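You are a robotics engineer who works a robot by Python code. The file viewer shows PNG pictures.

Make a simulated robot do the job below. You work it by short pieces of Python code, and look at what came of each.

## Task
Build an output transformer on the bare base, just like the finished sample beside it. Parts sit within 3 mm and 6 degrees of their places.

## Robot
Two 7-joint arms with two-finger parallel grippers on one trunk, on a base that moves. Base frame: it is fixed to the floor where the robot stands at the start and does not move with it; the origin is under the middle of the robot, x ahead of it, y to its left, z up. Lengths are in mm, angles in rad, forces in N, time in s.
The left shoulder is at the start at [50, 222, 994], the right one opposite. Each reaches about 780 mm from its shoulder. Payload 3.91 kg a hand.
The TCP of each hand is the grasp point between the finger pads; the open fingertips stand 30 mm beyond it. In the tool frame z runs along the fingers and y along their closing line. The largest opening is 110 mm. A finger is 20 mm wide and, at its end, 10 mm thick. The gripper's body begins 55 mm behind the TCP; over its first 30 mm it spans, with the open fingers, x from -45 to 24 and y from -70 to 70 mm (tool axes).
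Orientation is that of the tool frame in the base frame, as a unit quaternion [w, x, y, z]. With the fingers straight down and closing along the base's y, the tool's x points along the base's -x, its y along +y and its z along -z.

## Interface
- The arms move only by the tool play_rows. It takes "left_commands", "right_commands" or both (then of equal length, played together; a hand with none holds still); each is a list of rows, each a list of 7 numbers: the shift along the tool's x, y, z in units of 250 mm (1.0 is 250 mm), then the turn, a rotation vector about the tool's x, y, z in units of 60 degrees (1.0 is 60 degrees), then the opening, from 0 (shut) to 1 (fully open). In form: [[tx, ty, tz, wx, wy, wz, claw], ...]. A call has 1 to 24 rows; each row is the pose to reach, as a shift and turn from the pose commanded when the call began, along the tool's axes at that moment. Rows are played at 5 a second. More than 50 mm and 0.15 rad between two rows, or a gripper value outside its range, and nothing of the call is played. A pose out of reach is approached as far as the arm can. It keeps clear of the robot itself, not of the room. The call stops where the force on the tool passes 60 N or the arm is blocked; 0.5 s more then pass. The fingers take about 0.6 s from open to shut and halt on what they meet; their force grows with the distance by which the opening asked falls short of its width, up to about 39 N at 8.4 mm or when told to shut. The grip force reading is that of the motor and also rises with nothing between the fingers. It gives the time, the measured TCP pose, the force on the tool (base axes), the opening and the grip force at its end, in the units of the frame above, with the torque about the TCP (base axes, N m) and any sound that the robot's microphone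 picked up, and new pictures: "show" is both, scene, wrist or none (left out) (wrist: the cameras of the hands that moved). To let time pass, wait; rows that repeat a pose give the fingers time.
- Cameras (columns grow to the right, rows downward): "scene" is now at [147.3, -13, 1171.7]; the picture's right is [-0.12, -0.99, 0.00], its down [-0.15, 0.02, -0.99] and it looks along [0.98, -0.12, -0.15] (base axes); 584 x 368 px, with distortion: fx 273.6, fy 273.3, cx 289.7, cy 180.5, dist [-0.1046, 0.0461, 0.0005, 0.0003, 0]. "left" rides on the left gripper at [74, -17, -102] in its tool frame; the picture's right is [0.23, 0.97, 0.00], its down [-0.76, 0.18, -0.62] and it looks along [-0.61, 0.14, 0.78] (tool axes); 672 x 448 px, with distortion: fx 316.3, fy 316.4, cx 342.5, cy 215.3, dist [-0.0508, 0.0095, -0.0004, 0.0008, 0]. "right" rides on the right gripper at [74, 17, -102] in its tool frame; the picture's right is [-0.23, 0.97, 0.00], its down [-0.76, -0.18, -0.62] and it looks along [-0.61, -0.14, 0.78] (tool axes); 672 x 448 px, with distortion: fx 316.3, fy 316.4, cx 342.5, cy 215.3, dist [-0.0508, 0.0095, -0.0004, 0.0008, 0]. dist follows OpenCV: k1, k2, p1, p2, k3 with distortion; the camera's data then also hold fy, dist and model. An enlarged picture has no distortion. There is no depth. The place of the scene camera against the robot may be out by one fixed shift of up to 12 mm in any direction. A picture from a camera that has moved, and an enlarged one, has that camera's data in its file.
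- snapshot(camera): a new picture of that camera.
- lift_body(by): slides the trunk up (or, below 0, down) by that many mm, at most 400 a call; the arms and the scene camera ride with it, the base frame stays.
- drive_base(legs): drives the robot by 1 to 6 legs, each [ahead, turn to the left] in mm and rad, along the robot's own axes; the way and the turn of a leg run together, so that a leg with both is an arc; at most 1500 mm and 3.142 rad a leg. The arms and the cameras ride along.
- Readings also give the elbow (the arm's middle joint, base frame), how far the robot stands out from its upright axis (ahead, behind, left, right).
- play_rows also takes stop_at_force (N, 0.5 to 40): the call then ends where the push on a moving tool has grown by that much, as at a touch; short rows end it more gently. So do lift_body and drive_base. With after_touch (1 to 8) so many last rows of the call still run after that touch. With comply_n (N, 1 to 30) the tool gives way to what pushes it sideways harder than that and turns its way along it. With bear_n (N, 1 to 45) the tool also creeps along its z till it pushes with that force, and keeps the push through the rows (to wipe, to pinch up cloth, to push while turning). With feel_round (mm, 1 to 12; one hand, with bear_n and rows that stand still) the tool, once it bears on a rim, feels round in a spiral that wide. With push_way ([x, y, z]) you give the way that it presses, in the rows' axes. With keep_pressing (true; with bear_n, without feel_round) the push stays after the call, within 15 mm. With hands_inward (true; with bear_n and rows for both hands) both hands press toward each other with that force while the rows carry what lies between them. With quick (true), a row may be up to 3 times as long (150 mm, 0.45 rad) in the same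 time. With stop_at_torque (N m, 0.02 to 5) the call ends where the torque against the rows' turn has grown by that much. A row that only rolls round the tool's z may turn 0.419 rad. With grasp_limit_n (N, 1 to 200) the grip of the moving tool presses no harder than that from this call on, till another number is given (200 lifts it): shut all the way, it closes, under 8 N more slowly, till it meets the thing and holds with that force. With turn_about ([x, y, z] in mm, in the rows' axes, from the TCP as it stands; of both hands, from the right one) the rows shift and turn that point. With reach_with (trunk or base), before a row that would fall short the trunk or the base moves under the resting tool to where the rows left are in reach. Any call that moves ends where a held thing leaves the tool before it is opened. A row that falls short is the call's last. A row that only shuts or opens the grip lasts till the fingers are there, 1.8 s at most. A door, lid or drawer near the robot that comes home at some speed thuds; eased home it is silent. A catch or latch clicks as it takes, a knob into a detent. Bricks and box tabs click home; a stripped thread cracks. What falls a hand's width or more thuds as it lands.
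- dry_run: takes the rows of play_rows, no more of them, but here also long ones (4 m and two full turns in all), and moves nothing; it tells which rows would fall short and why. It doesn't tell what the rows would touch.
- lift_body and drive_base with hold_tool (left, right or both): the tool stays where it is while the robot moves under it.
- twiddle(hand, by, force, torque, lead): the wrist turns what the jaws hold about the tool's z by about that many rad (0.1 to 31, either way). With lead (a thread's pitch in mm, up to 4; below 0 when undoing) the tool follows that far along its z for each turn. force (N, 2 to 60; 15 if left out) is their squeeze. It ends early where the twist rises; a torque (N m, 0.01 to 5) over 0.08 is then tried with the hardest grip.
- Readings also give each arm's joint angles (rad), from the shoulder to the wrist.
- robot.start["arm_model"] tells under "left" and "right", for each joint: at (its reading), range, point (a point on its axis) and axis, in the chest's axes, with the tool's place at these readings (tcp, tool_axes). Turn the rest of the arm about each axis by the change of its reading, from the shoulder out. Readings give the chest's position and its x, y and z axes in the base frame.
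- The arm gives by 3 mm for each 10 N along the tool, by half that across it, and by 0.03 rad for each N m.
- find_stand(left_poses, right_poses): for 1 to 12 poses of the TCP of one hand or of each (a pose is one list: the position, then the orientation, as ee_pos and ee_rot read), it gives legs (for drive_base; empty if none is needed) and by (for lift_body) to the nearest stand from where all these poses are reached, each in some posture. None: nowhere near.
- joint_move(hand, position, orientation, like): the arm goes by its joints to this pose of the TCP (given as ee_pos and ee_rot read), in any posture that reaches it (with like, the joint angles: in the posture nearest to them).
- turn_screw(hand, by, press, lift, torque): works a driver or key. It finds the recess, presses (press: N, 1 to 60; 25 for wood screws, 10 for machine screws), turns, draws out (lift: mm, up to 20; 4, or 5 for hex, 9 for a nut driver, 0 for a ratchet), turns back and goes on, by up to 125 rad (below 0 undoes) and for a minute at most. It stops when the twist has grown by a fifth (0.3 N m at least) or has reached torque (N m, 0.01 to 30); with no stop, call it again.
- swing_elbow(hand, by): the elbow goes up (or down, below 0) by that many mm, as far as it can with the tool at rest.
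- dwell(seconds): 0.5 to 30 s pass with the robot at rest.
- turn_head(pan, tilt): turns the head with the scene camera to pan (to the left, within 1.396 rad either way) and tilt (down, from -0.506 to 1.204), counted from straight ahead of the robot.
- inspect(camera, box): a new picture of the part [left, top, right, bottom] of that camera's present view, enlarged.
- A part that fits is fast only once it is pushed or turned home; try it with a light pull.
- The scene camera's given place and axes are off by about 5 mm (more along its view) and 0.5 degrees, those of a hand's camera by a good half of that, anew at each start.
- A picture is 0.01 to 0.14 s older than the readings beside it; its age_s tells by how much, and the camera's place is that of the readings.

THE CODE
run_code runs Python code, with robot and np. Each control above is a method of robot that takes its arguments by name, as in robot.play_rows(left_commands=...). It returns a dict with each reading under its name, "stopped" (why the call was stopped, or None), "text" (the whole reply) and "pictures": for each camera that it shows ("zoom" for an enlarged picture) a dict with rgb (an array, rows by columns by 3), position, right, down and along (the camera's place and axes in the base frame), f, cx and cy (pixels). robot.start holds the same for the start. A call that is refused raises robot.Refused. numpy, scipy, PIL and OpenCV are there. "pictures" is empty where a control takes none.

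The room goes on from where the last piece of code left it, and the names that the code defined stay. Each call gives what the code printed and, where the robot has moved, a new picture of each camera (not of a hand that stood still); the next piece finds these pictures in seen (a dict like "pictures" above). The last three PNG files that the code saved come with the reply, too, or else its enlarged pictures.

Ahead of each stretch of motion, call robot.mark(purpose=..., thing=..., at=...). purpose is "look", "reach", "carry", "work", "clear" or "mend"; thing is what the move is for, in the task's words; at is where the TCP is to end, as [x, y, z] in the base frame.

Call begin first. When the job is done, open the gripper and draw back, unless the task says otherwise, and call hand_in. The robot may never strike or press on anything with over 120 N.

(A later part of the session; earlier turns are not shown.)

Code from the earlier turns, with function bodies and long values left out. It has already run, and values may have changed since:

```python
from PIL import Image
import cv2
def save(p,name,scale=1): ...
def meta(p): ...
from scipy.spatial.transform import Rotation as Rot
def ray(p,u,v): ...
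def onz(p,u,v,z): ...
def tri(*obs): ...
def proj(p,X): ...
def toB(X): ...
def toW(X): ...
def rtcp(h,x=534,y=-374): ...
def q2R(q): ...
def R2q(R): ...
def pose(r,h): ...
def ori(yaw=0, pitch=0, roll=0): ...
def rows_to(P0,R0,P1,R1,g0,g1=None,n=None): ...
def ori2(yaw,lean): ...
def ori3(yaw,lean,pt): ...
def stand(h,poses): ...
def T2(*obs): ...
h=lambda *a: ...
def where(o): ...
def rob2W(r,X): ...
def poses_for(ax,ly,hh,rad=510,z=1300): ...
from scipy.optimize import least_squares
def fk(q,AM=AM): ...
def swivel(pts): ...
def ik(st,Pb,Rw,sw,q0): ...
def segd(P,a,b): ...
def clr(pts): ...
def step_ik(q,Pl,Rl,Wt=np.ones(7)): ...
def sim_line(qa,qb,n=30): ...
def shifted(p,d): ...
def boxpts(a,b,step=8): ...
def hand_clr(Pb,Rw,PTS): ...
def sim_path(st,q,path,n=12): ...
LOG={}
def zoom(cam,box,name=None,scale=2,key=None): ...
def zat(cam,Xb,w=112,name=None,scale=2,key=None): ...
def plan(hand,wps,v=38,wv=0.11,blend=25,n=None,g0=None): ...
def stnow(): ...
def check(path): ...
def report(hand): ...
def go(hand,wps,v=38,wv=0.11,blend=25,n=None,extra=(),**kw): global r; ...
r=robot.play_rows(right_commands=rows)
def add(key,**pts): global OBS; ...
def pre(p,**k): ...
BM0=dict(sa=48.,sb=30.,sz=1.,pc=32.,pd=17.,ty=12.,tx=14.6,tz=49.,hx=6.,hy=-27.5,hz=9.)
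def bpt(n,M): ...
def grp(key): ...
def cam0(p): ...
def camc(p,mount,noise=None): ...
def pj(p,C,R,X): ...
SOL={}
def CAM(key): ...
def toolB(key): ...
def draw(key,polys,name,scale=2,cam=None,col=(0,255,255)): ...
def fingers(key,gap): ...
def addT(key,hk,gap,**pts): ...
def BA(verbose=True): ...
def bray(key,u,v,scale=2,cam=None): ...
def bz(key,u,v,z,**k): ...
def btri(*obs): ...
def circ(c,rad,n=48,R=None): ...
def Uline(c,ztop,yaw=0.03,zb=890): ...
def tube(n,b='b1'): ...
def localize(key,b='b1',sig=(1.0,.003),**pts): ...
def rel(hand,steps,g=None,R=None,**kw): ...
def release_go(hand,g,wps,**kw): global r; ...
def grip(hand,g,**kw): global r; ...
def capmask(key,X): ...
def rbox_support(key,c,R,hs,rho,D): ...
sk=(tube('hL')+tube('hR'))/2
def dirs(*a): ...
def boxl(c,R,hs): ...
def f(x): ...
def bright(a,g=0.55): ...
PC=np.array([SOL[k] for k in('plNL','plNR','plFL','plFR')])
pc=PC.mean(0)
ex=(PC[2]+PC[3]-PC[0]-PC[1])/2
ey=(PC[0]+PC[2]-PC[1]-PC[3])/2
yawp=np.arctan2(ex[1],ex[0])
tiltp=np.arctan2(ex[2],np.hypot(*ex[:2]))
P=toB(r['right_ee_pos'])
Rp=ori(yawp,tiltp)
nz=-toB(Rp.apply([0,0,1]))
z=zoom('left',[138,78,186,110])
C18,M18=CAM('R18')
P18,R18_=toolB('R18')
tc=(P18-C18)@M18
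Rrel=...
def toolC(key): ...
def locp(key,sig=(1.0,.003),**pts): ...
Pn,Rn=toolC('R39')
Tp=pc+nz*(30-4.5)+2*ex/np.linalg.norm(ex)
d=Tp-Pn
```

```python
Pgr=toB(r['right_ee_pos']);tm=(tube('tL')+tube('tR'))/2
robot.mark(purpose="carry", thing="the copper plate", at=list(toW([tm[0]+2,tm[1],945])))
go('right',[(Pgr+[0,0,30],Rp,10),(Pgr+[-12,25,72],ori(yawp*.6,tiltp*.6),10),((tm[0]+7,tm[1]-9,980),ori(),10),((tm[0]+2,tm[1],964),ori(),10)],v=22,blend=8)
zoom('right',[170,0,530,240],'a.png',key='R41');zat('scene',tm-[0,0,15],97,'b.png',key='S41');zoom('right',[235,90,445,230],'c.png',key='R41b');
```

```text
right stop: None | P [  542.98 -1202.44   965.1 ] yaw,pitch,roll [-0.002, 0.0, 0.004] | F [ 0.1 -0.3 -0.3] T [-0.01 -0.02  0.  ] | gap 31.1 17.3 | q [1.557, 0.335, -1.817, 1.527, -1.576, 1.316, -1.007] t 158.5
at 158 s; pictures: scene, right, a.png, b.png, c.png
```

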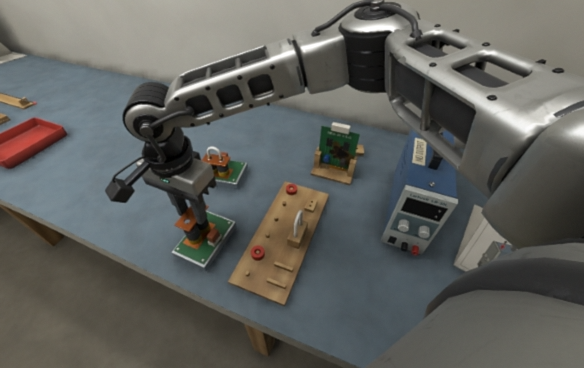

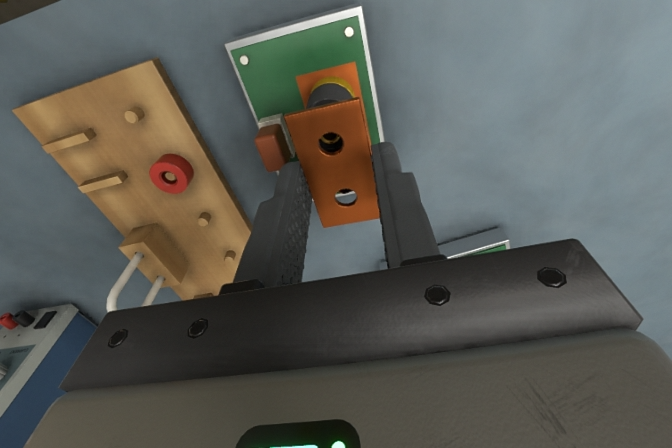

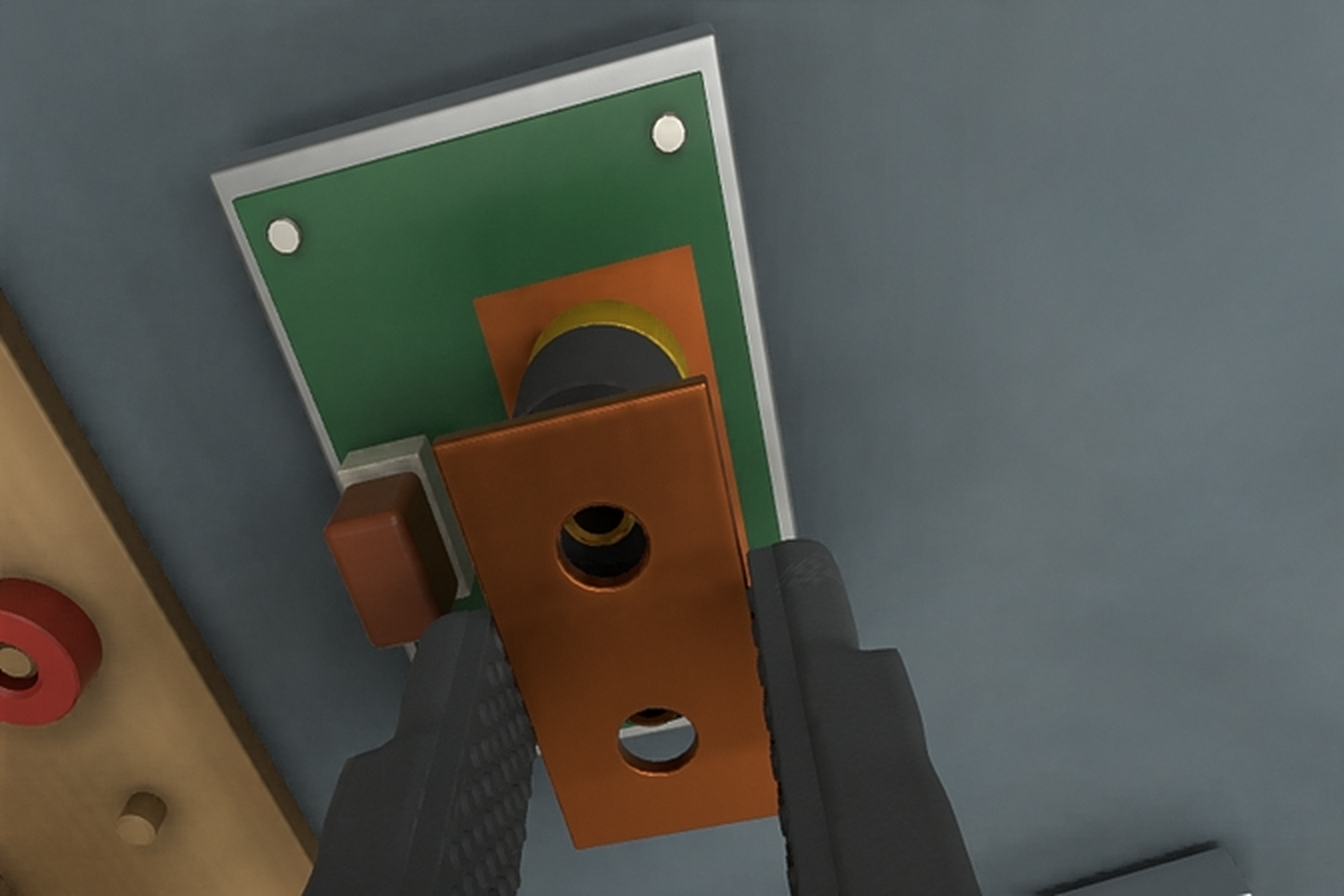

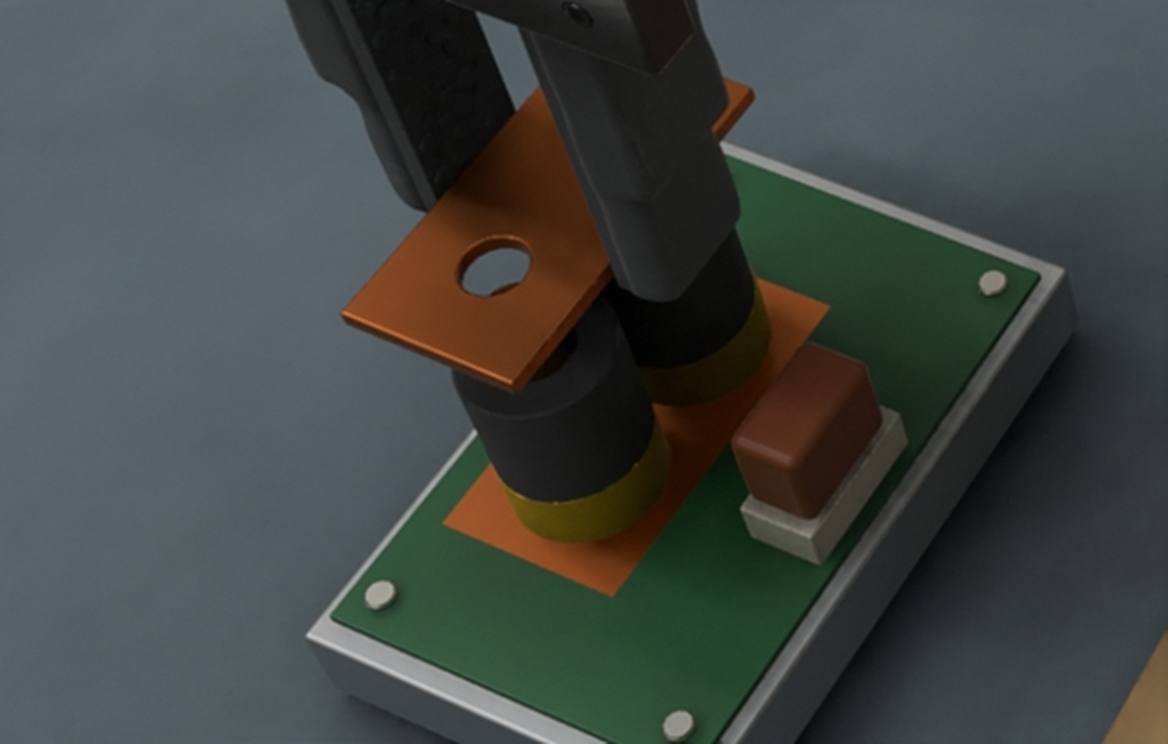

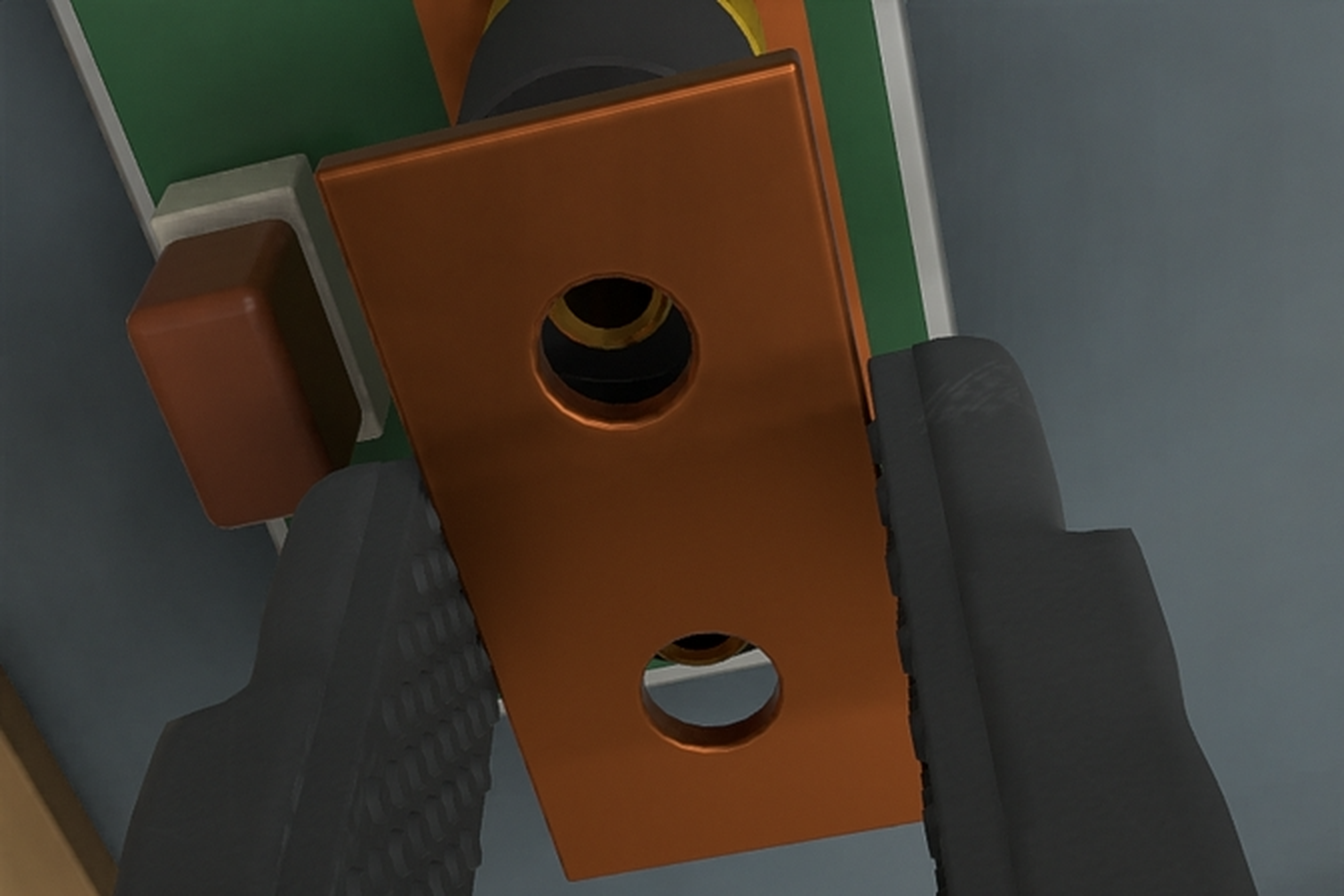

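```python
localize('R41',sFL=(284,236),sBL=(668,134),pFL=(473,299),pBL=(691,245))
localize('S41',sFR=(992,282),sBL=(380,594),sFL=(678,724),pBL=(443,524),pFL=(613,597),pFR=(831,306))
PO=[('R41b',(-30.8,15.8,0),(799,65)),('R41b',(-30.8,-15.8,0),(317,176)),('R41b',(30.8,-15.8,0),(569,882)),('R41b',(-14.5,0,0),(616,352)),('R41b',(14.5,0,0),(712,692)),
    ('S41',(-30.8,15.8,0),(342,315)),('S41',(-30.8,-15.8,0),(514,383)),('S41',(30.8,-15.8,0),(753,88)),('S41',(-14.5,0,0),(494,265))]
def f(x):
    R=Rot.from_rotvec(x[3:]);return np.concatenate([(pj(LOG[k],*CAM(k),x[:3]+R.apply(X))[0]-(np.array(uv)-.5)/2)/(1 if k[0]=='R' else .5) for k,X,uv in PO])
s=least_squares(f,np.r_[tm+[0,0,10],0,0,0],x_scale='jac');xp=s.x;print(xp[:3]-tm,xp[3:].round(4).tolist(),s.fun.round(1))
Rq=Rot.from_rotvec(xp[3:])
draw('R41b',[circ(xp[:3]+Rq.apply([sx*14.5,0,0]),5.25,R=Rq) for sx in(-1,1)]+[circ(tube(n)-[0,0,.4],4.5) for n in('tL','tR')],'a.png')
```

```text
R41 pose corr [-0.851, 0.9488, -0.0964, -0.0004, 0.0004, 0.0053] max res px 0.47
S41 pose corr [0.9377, -0.3185, -0.6386, -0.0015, -0.0035, 0.0077] max res px 0.85
[0.7  0.79 9.58] [0.0072, -0.0065, 0.0009] [-0.8 -1.3 -0.1 -0.5  0.2 -0.2  0.5 -0.4 -0.4 -1.   0.2 -2.4 -0.6 -0.3
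  0.3 -1.5  1.7  0.7]
at 158 s; pictures: a.png
```

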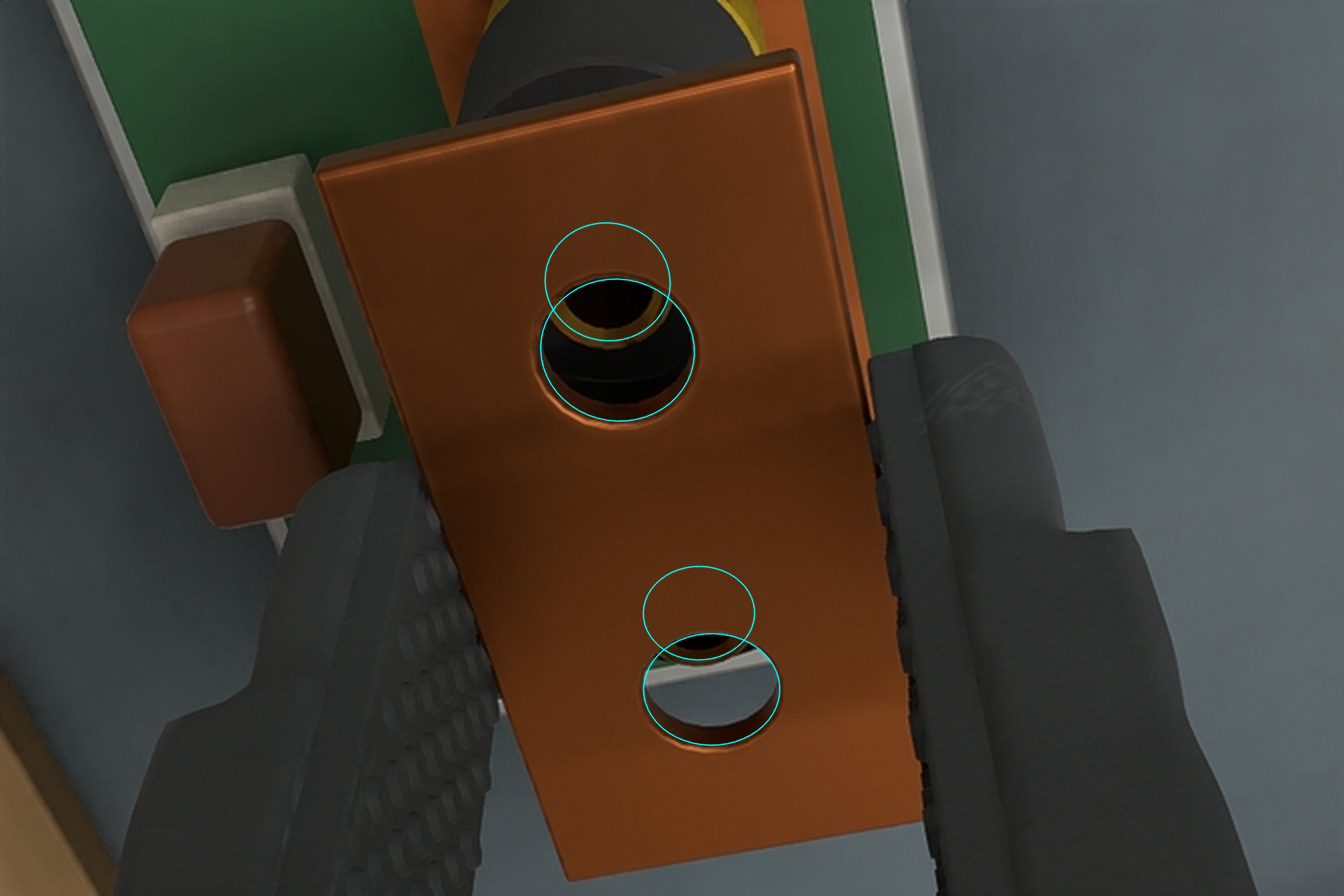

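```python
rel('right',[(-0.4,-0.7,-3),(-0.4,-0.7,-19.5)],v=3.5,blend=0.6,stop_at_force=4)
zoom('right',[170,0,530,240],'a.png',key='R42');zat('scene',tm-[0,0,15],97,'b.png',key='S42');
```

```text
right stop: None | P [  542.98 -1203.3    946.  ] yaw,pitch,roll [-0.002, 0.0, 0.004] | F [ 1.3 -0.5  1.6] T [-0.05  0.06  0.  ] | gap 31.1 17.4 | q [1.524, 0.328, -1.834, 1.511, -1.602, 1.288, -1.007] t 160.3
at 160 s; pictures: scene, right, a.png, b.png
```

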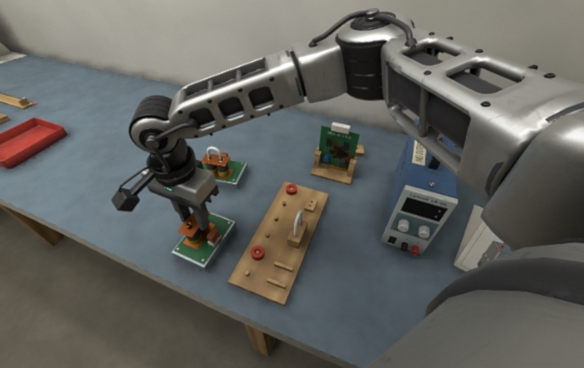

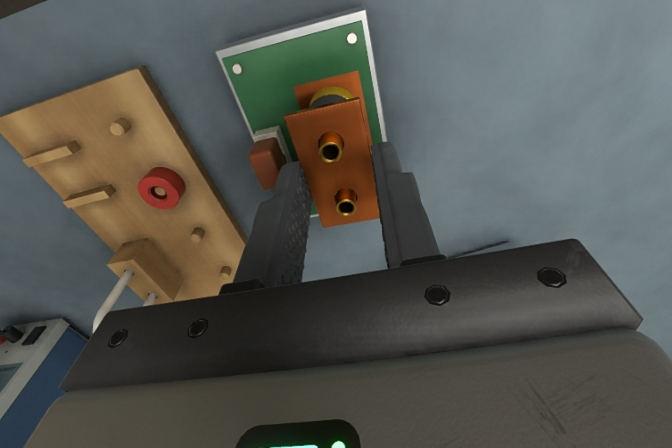

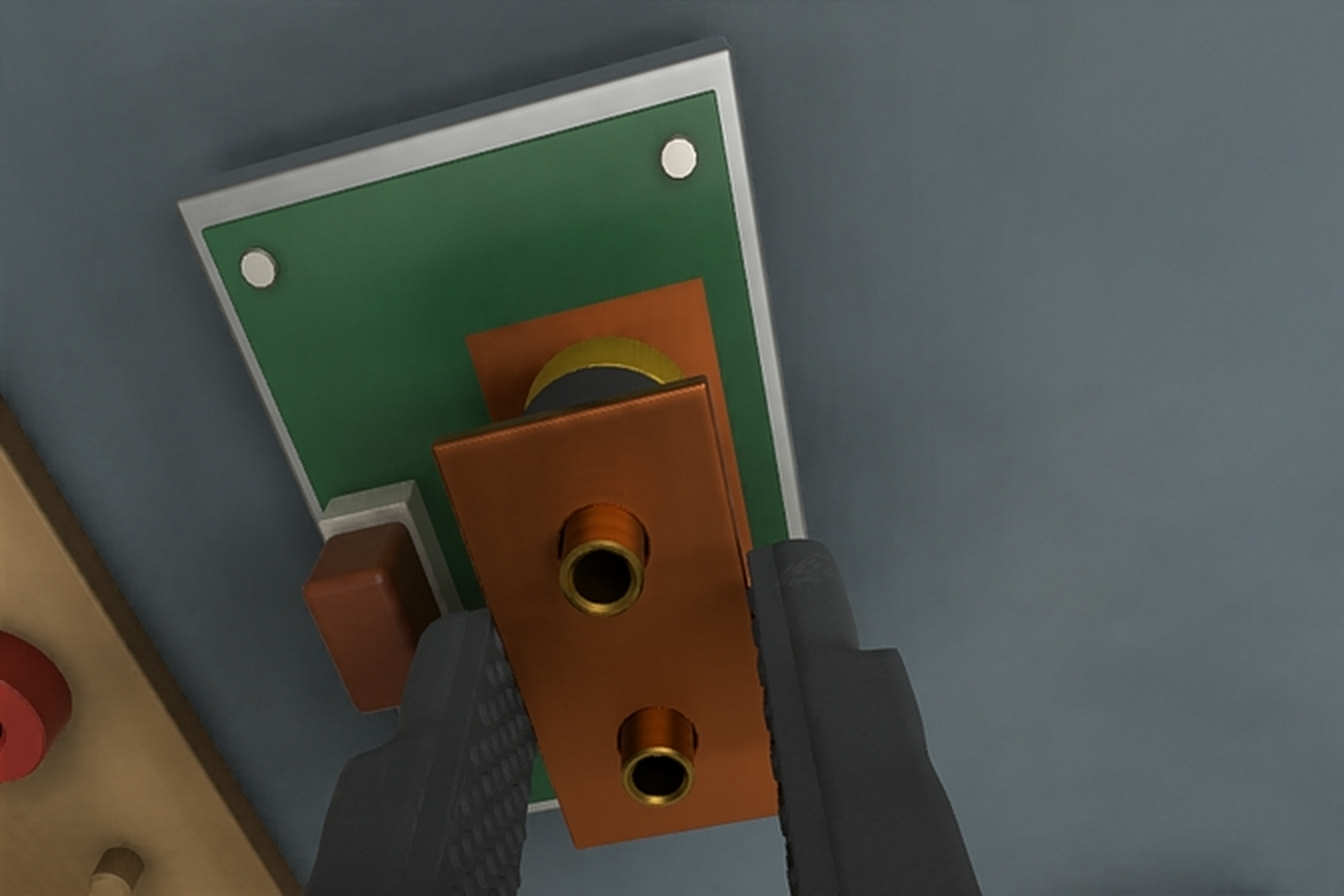

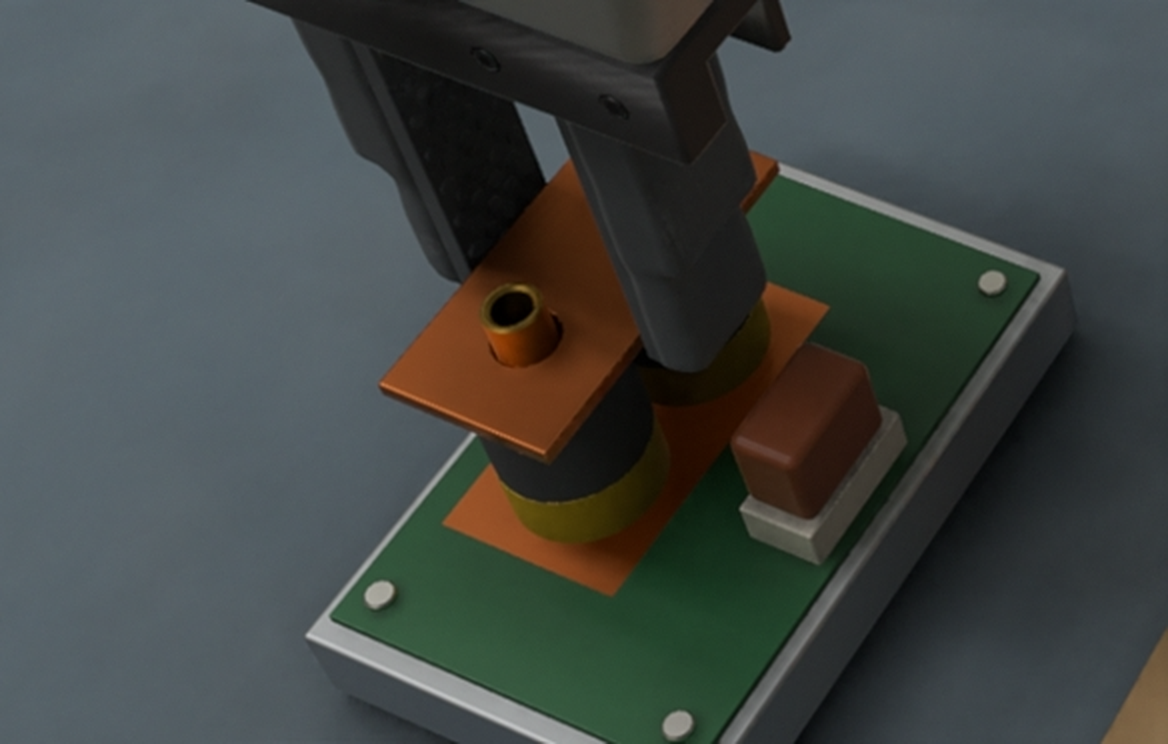

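```python
from scipy.ndimage import distance_transform_edt, map_coordinates
def Upts(c,R,L,n=16):
    t=np.linspace(0,np.pi,n);l=np.linspace(-L,0,max(2,int(L/2)))
    X=np.r_[np.stack([14.5+0*l,0*l,l],1)[:-1],np.stack([14.5*np.cos(t),0*t,14.5*np.sin(t)],1),np.stack([-14.5+0*l,0*l,l[::-1]],1)[1:]]
    return R.apply(X)+c
def whitemask(key,thr=60):
    im=cv2.GaussianBlur(LOG[key]['rgb'].astype(np.float32),(0,0),0.8);Rr,G,B=im[...,0],im[...,1],im[...,2]
    return (B>0.72*Rr)&(B<1.02*Rr)&(Rr>thr)
def fitU(keys,c0,R0,L,thr=60):
    DT={k:cv2.GaussianBlur((distance_transform_edt(whitemask(k,thr))-distance_transform_edt(~whitemask(k,thr))).astype(np.float32),(0,0),1) for k in keys}
    def f(x):
        X=Upts(x[:3],Rot.from_rotvec(x[3:6])*R0,L);o=[]
        for k in keys:
            C,M=CAM(k);uv=pj(LOG[k],C,M,X);z=((X-C)@M)[:,2];Hh,Ww=DT[k].shape;ok=(uv[:,0]>20)&(uv[:,0]<Ww-20)&(uv[:,1]>20)&(uv[:,1]<Hh-20)
            o.append((3.1-map_coordinates(DT[k],uv[:,::-1].T,order=1,mode='nearest')*z/LOG[k]['f']).clip(0)*ok)
        return np.concatenate(o)
    s=least_squares(f,np.r_[c0,0,0,0],x_scale=[1,1,1,.03,.03,.03],loss='soft_l1',f_scale=.7,diff_step=None);return s.x[:3],Rot.from_rotvec(s.x[3:6])*R0,s.fun
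uc,uR,e=fitU(['R23u','R19u','S13far','R13far'],np.array([618.5,-1381.5,925.5]),Rot.from_euler('z',.02),28)
print(uc,uR.as_euler('ZYX').round(4).tolist(),np.median(e))
draw('R23u',[Upts(uc,uR,34)],'a.png');draw('R19u',[Upts(uc,uR,34)],'b.png')
# sample pose
SO=[('R13sample','sBL',(385,484)),('R13sample','sBR',(988,191)),('R13sample','sFL',(445,777)),('R13sample','pBL',(475,437)),('R13sample','pBR',(880,240)),('R13sample','pFL',(508,618))]
M=dict(zip(BM0,SOL['M']))
s=least_squares(lambda x:np.r_[np.concatenate([pj(LOG[k],*CAM(k),x[:3]+Rot.from_euler('z',x[3]).apply(bpt(n,M)))[0]-(np.array(uv)-.5)/2 for k,n,uv in SO]),(x[2]-880)],[710,-1150,880,1.75]);xs=s.x;print(xs,s.fun.round(1))
Rsm=Rot.from_euler('z',xs[3]);sc=xs[:3]+Rsm.apply([0,12,60])
sc2,sR,e=fitU(['R13sample','S39s'],sc,Rsm,4,thr=85);print(Rsm.inv().apply(sc2-xs[:3]),np.median(e))
draw('S39s',[Upts(sc2,sR,10)]+[circ(xs[:3]+Rsm.apply(bpt(n,M)),4.5) for n in('tL','tR')],'c.png')
```

```text
[  618.01 -1381.87   926.  ] [0.0167, -0.0026, -0.002] 0.1981286676638052
[  716.92 -1140.02   880.44     1.74] [ 0.2  0.1 -0.1  0.2  0.2 -0.1  0.1 -0.1 -0.4  0.1 -0.1 -0.4  0.4]
[ 0.5  12.28 59.97] 0.4167083845816806
at 160 s; pictures: a.png, b.png, c.png
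```

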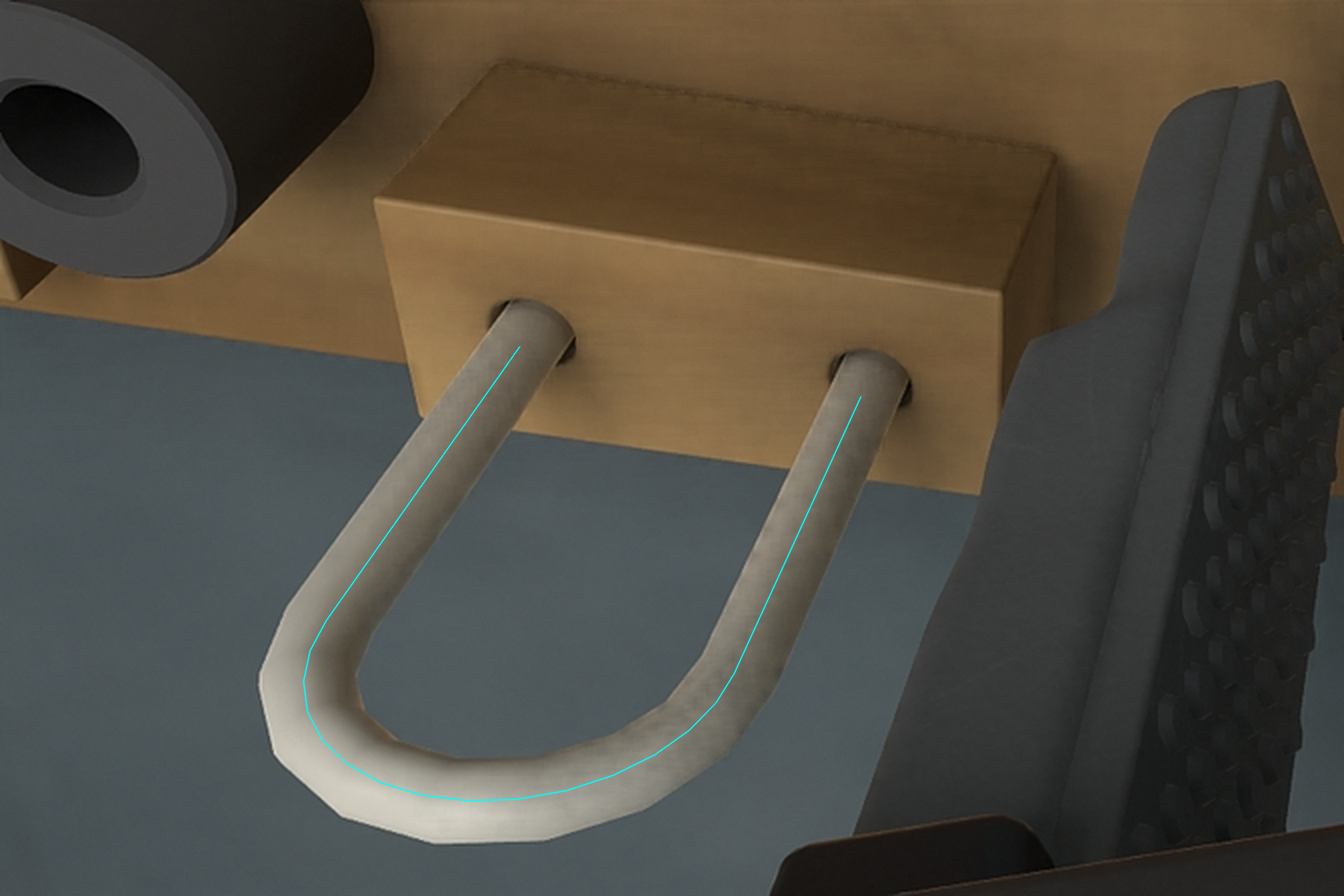

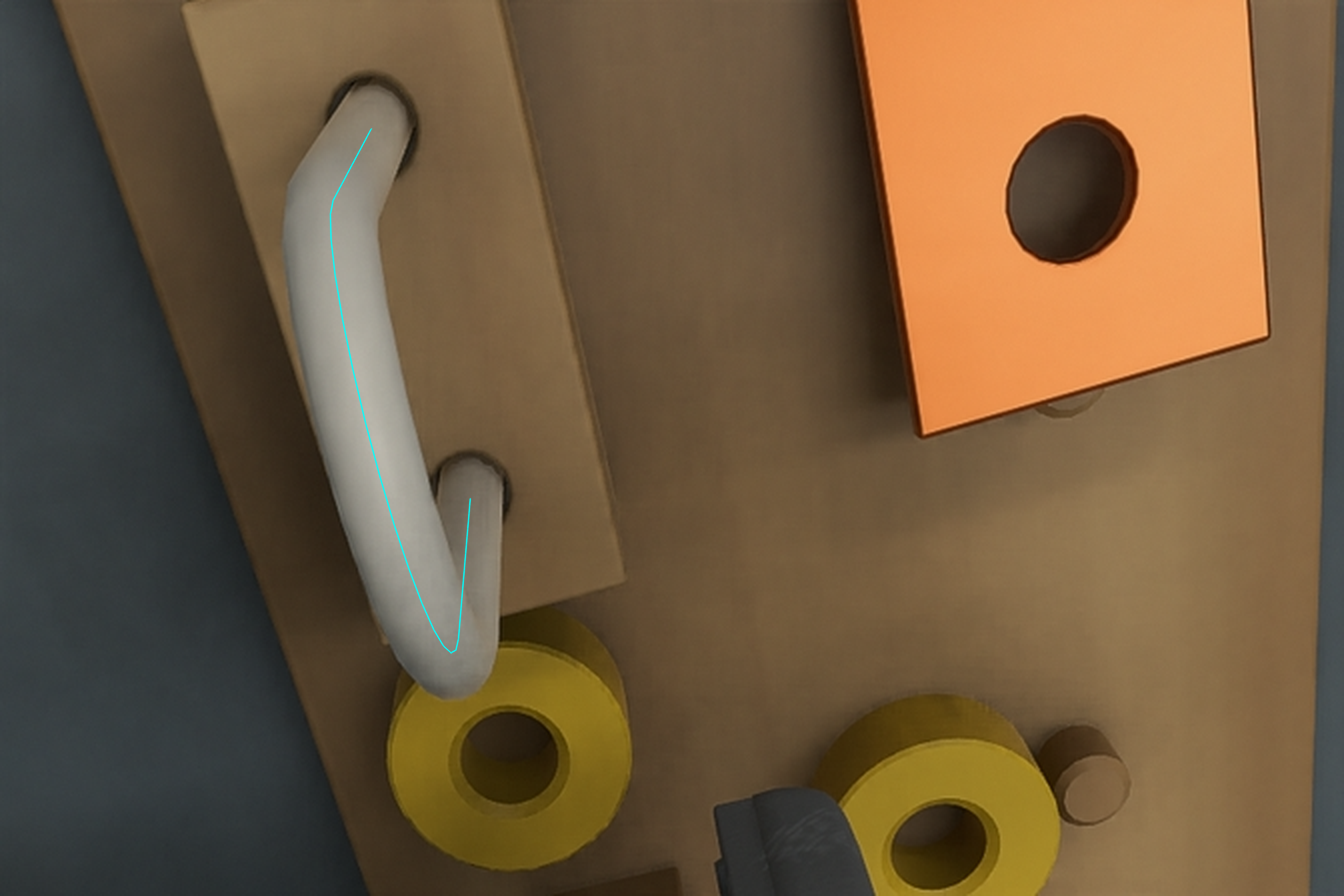

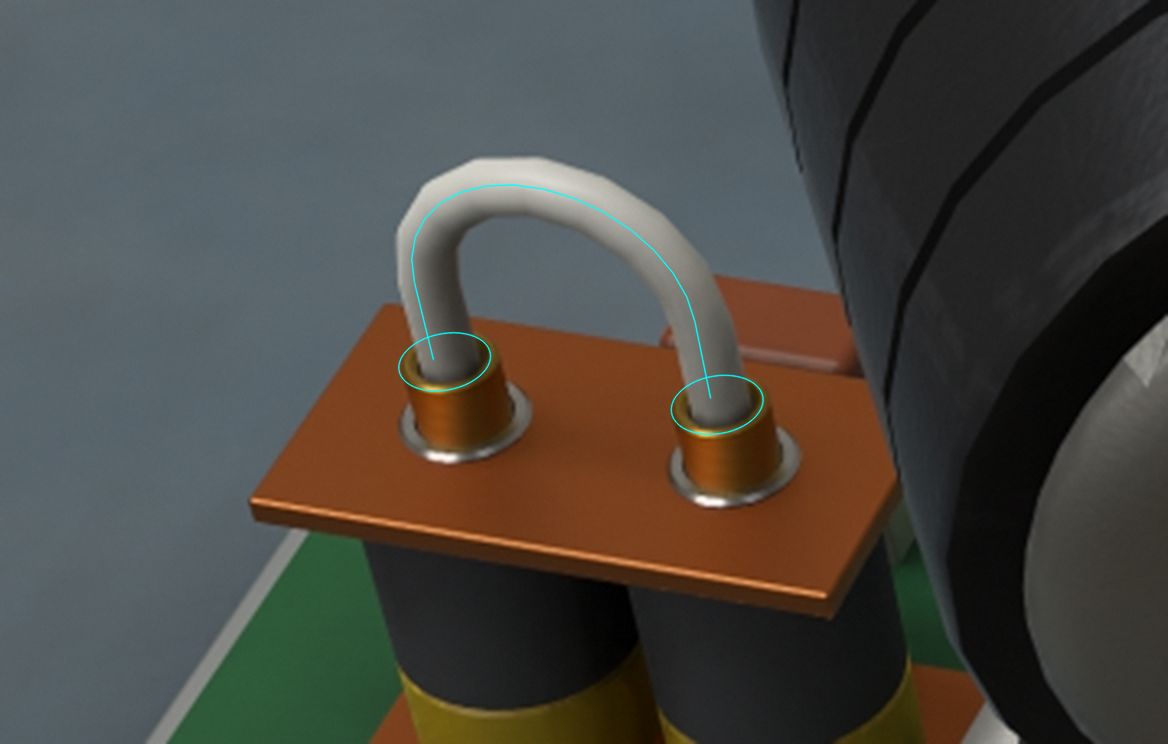

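```python
P=toB(r['right_ee_pos'])
robot.mark(purpose="clear", thing="the copper plate", at=list(toW(P+[0,0,28])))
release_go('right',39,[(P+[0,0,28],ori(),39)],n=3)
zoom('right',[170,0,530,240],key='R43')
Ru=ori(0.017);Tu=np.r_[uc[:2]+[6,0.1],950]
robot.mark(purpose="reach", thing="the wire loop", at=list(toW(Tu)))
go('right',[((585,-1290,998),Ru,28),(Tu+[-4,8,46],Ru,20),(Tu+[0,0,28],Ru,20)],v=26,blend=8)
zoom('right',[205,60,505,260],key='R44');zat('scene',uc,97,key='S44')
def fingersC(key,gap,d=0):
    P,R=toolC(key);return [R.apply([[10,s*gap/2,-20],[10,s*gap/2,30],[-10,s*gap/2,30],[-10,s*gap/2,-20]])+P+d for s in(1,-1)]
for k,n in(('R44','a.png'),('S44','b.png')): draw(k,[Upts(uc,uR,34),[SOL['ubL']],[SOL['ubR']]]+fingersC('R44',r['right_finger_gap']),n)
save(LOG['R43'],'c.png',2);print(toolC('R44')[0]-Tu)
```

```text
right stop: None | P [  542.24 -1202.96   974.4 ] yaw,pitch,roll [-0.004, 0.003, -0.004] | F [-0.6  0.7 -0.3] T [-0.02 -0.    0.01] | gap 39.7 0.0 | q [1.571, 0.335, -1.805, 1.532, -1.564, 1.34, -1.004] t 161.8
right stop: None | P [  625.49 -1383.8    975.8 ] yaw,pitch,roll [0.017, 0.002, -0.001] | F [0.3 0.1 0.4] T [0.01 0.04 0.04] | gap 21.2 0.1 | q [1.646, 1.009, -1.908, 2.126, -1.686, 1.319, -1.096] t 164.5
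[ 0.2  -1.23 24.39]
at 165 s; pictures: scene, right, a.png, b.png, c.png
```

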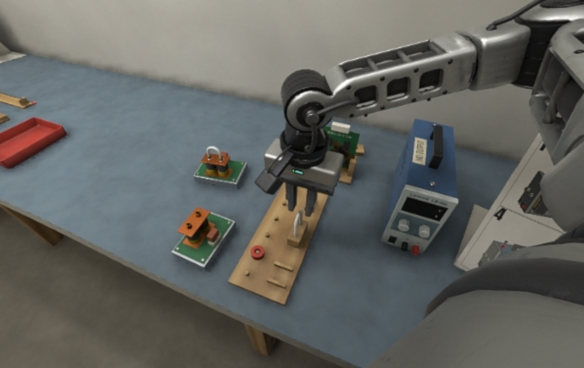

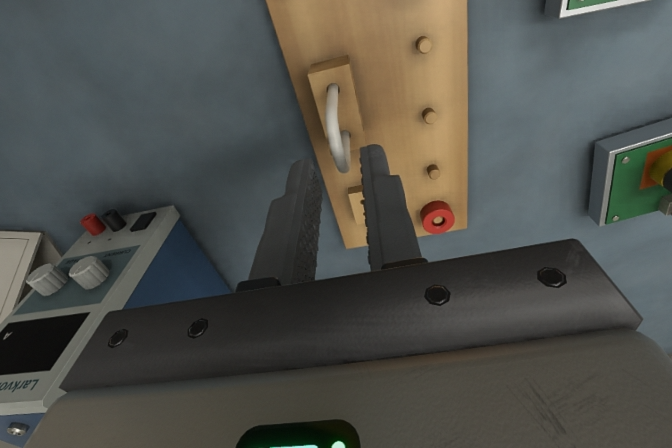

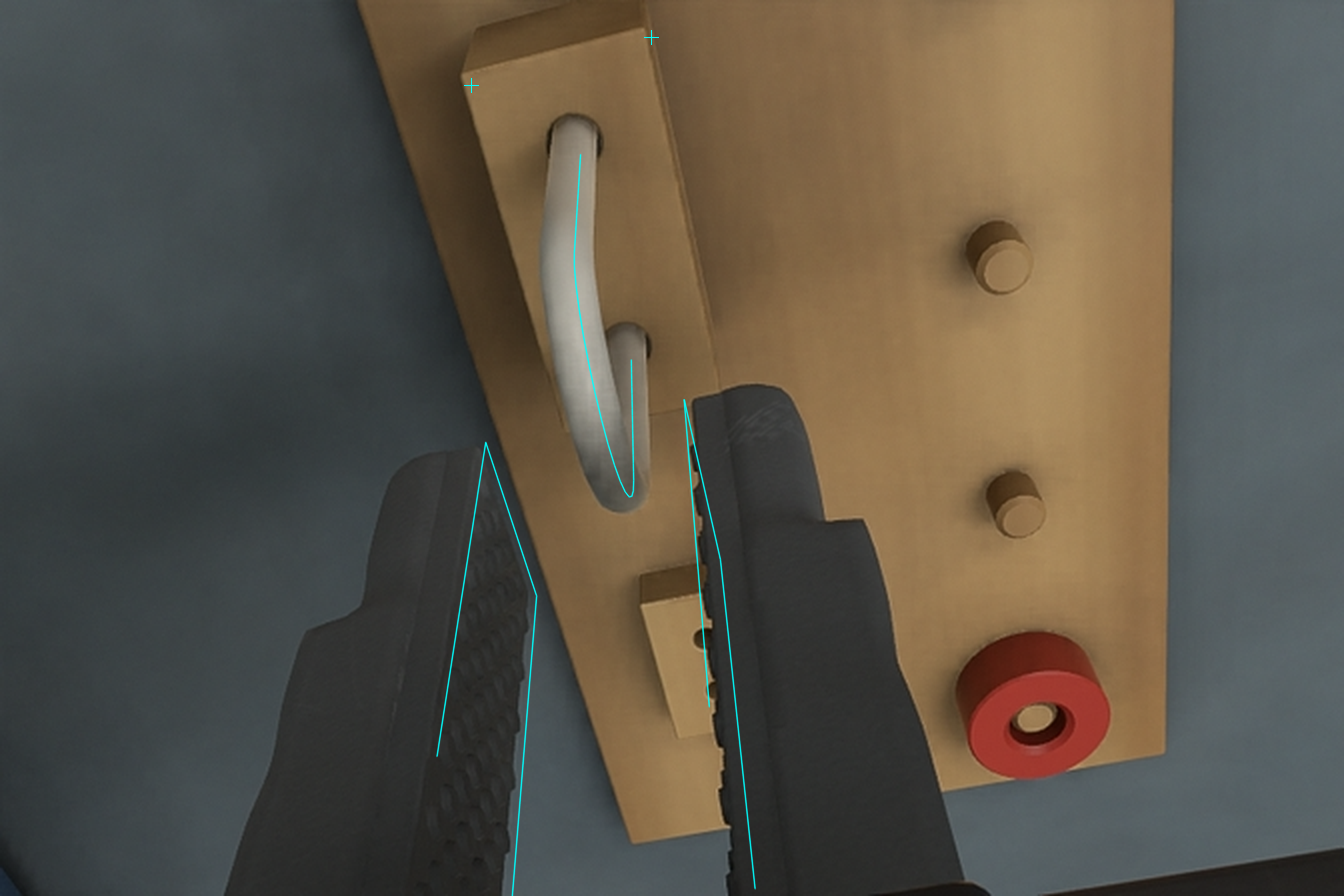

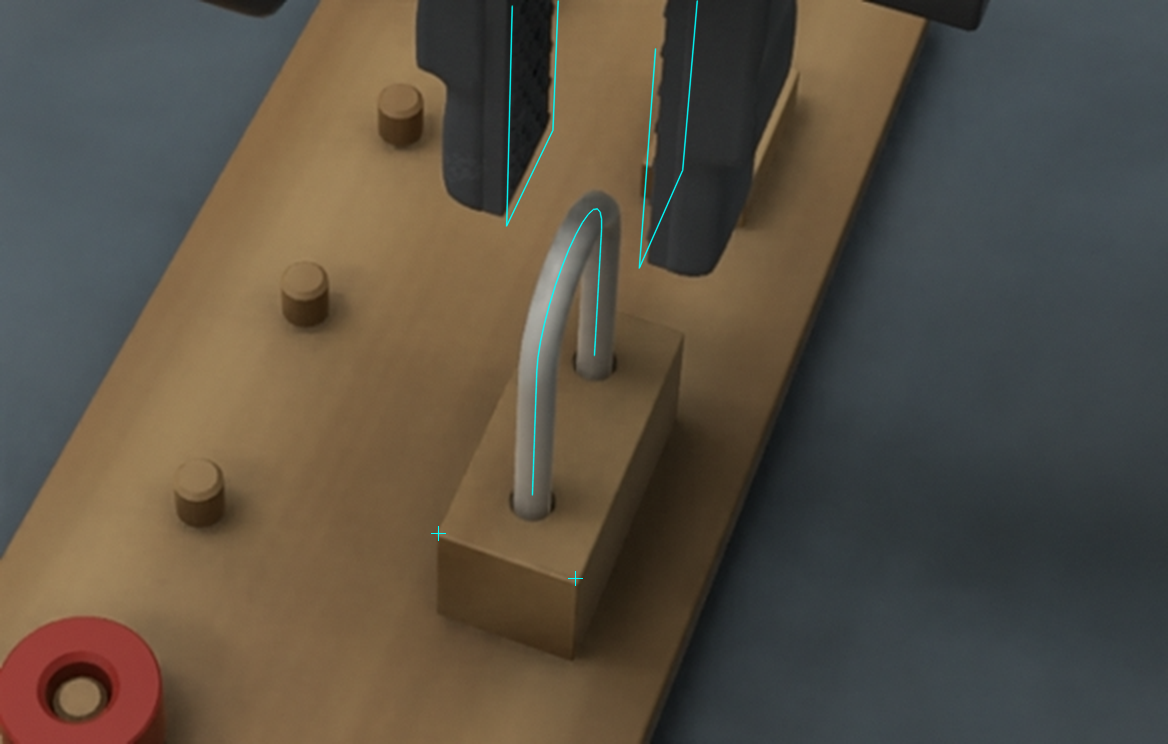

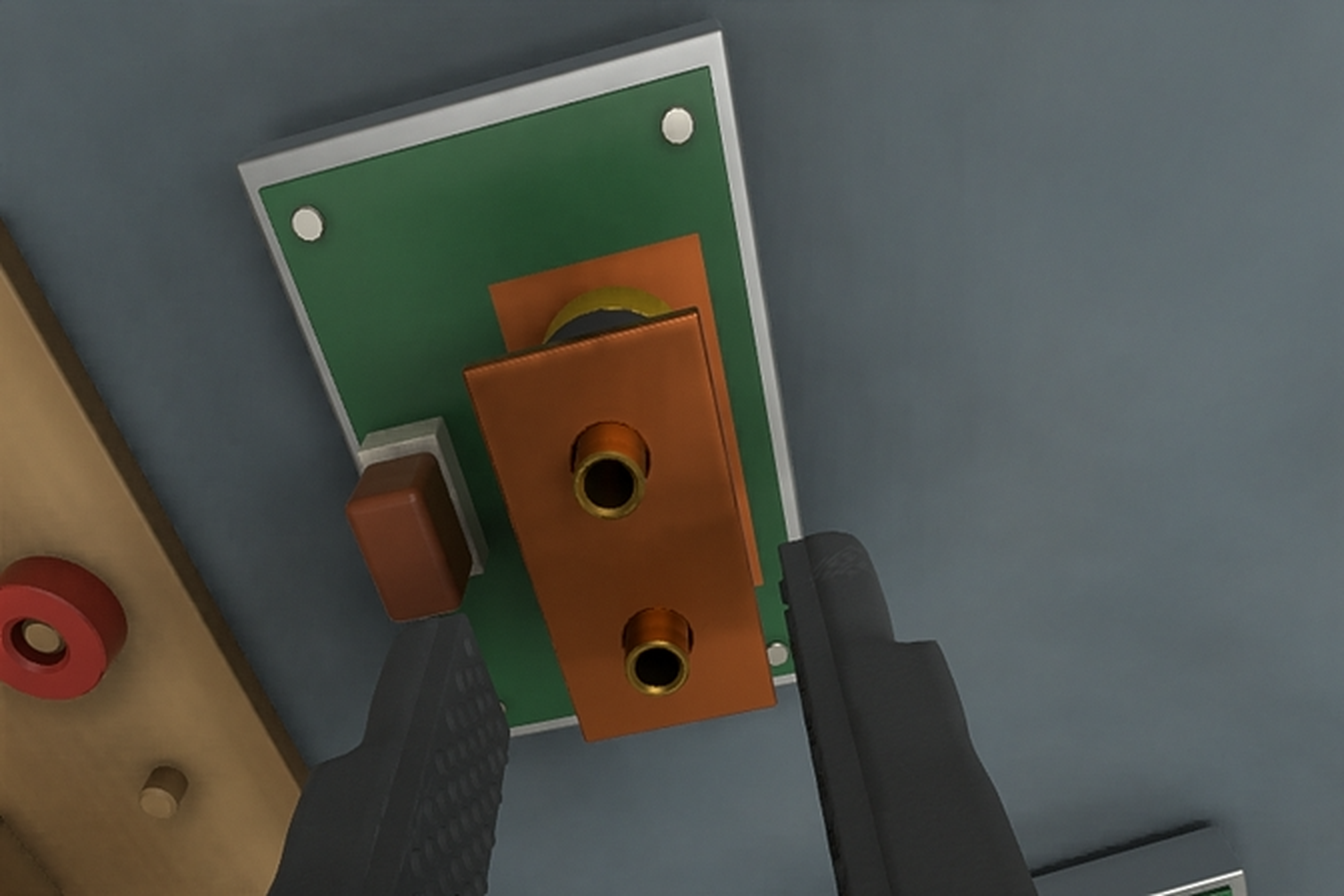

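```python
locp('R44',ubL=(646,27),ubR=(461,75),peg2=(1021,516),red2peg=(1036,718),chNR=(641,604))
d=Tu-toolC('R44')[0];print(d)
rel('right',[d],R=Ru,v=14,extra=(0,),grasp_limit_n=25)
zoom('right',[235,60,445,200],key='R45')
assert 3<r['right_finger_gap']<7.5
Pgr=toB(r['right_ee_pos']);dd=np.r_[tm[:2]-uc[:2],0]
robot.mark(purpose="carry", thing="the wire loop", at=list(toW([tm[0]+6,tm[1],964])))
go('right',[(Pgr+[0,0,48],Ru,0),(Pgr+dd*0.25+[0,0,80],ori(0.012),0),(Pgr+dd*0.95+[0,0,88],ori(0.002),0),(Pgr+dd+[0,0,72],ori(0.002),0)],v=24,blend=8)
zoom('right',[200,30,470,210],'a.png',key='R46');zat('scene',tm+[0,0,5],97,'b.png',key='S46');zat('right',tm+[0,0,6],112,'c.png',key='R46b');
```

```text
R44 pose corr [1.0815, 0.6145, 0.4259, 0.0002, -0.0022, 0.0] max res px 1.12
[ -1.28   0.62 -24.81]
right stop: None | P [  623.12 -1382.53   951.7 ] yaw,pitch,roll [0.019, 0.0, 0.004] | F [ 0.1 -0.1  0.2] T [0.01 0.02 0.02] | gap 5.0 38.7 | q [1.587, 0.991, -1.929, 2.103, -1.745, 1.267, -1.086] t 166.6
right stop: None | P [  546.68 -1201.78  1025.1 ] yaw,pitch,roll [0.001, 0.002, -0.001] | F [ 1.  -0.5  0.5] T [0.   0.01 0.02] | gap 5.1 23.8 | q [1.674, 0.353, -1.777, 1.55, -1.468, 1.403, -1.025] t 169.5
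at 170 s; pictures: scene, right, a.png, b.png, c.png
```

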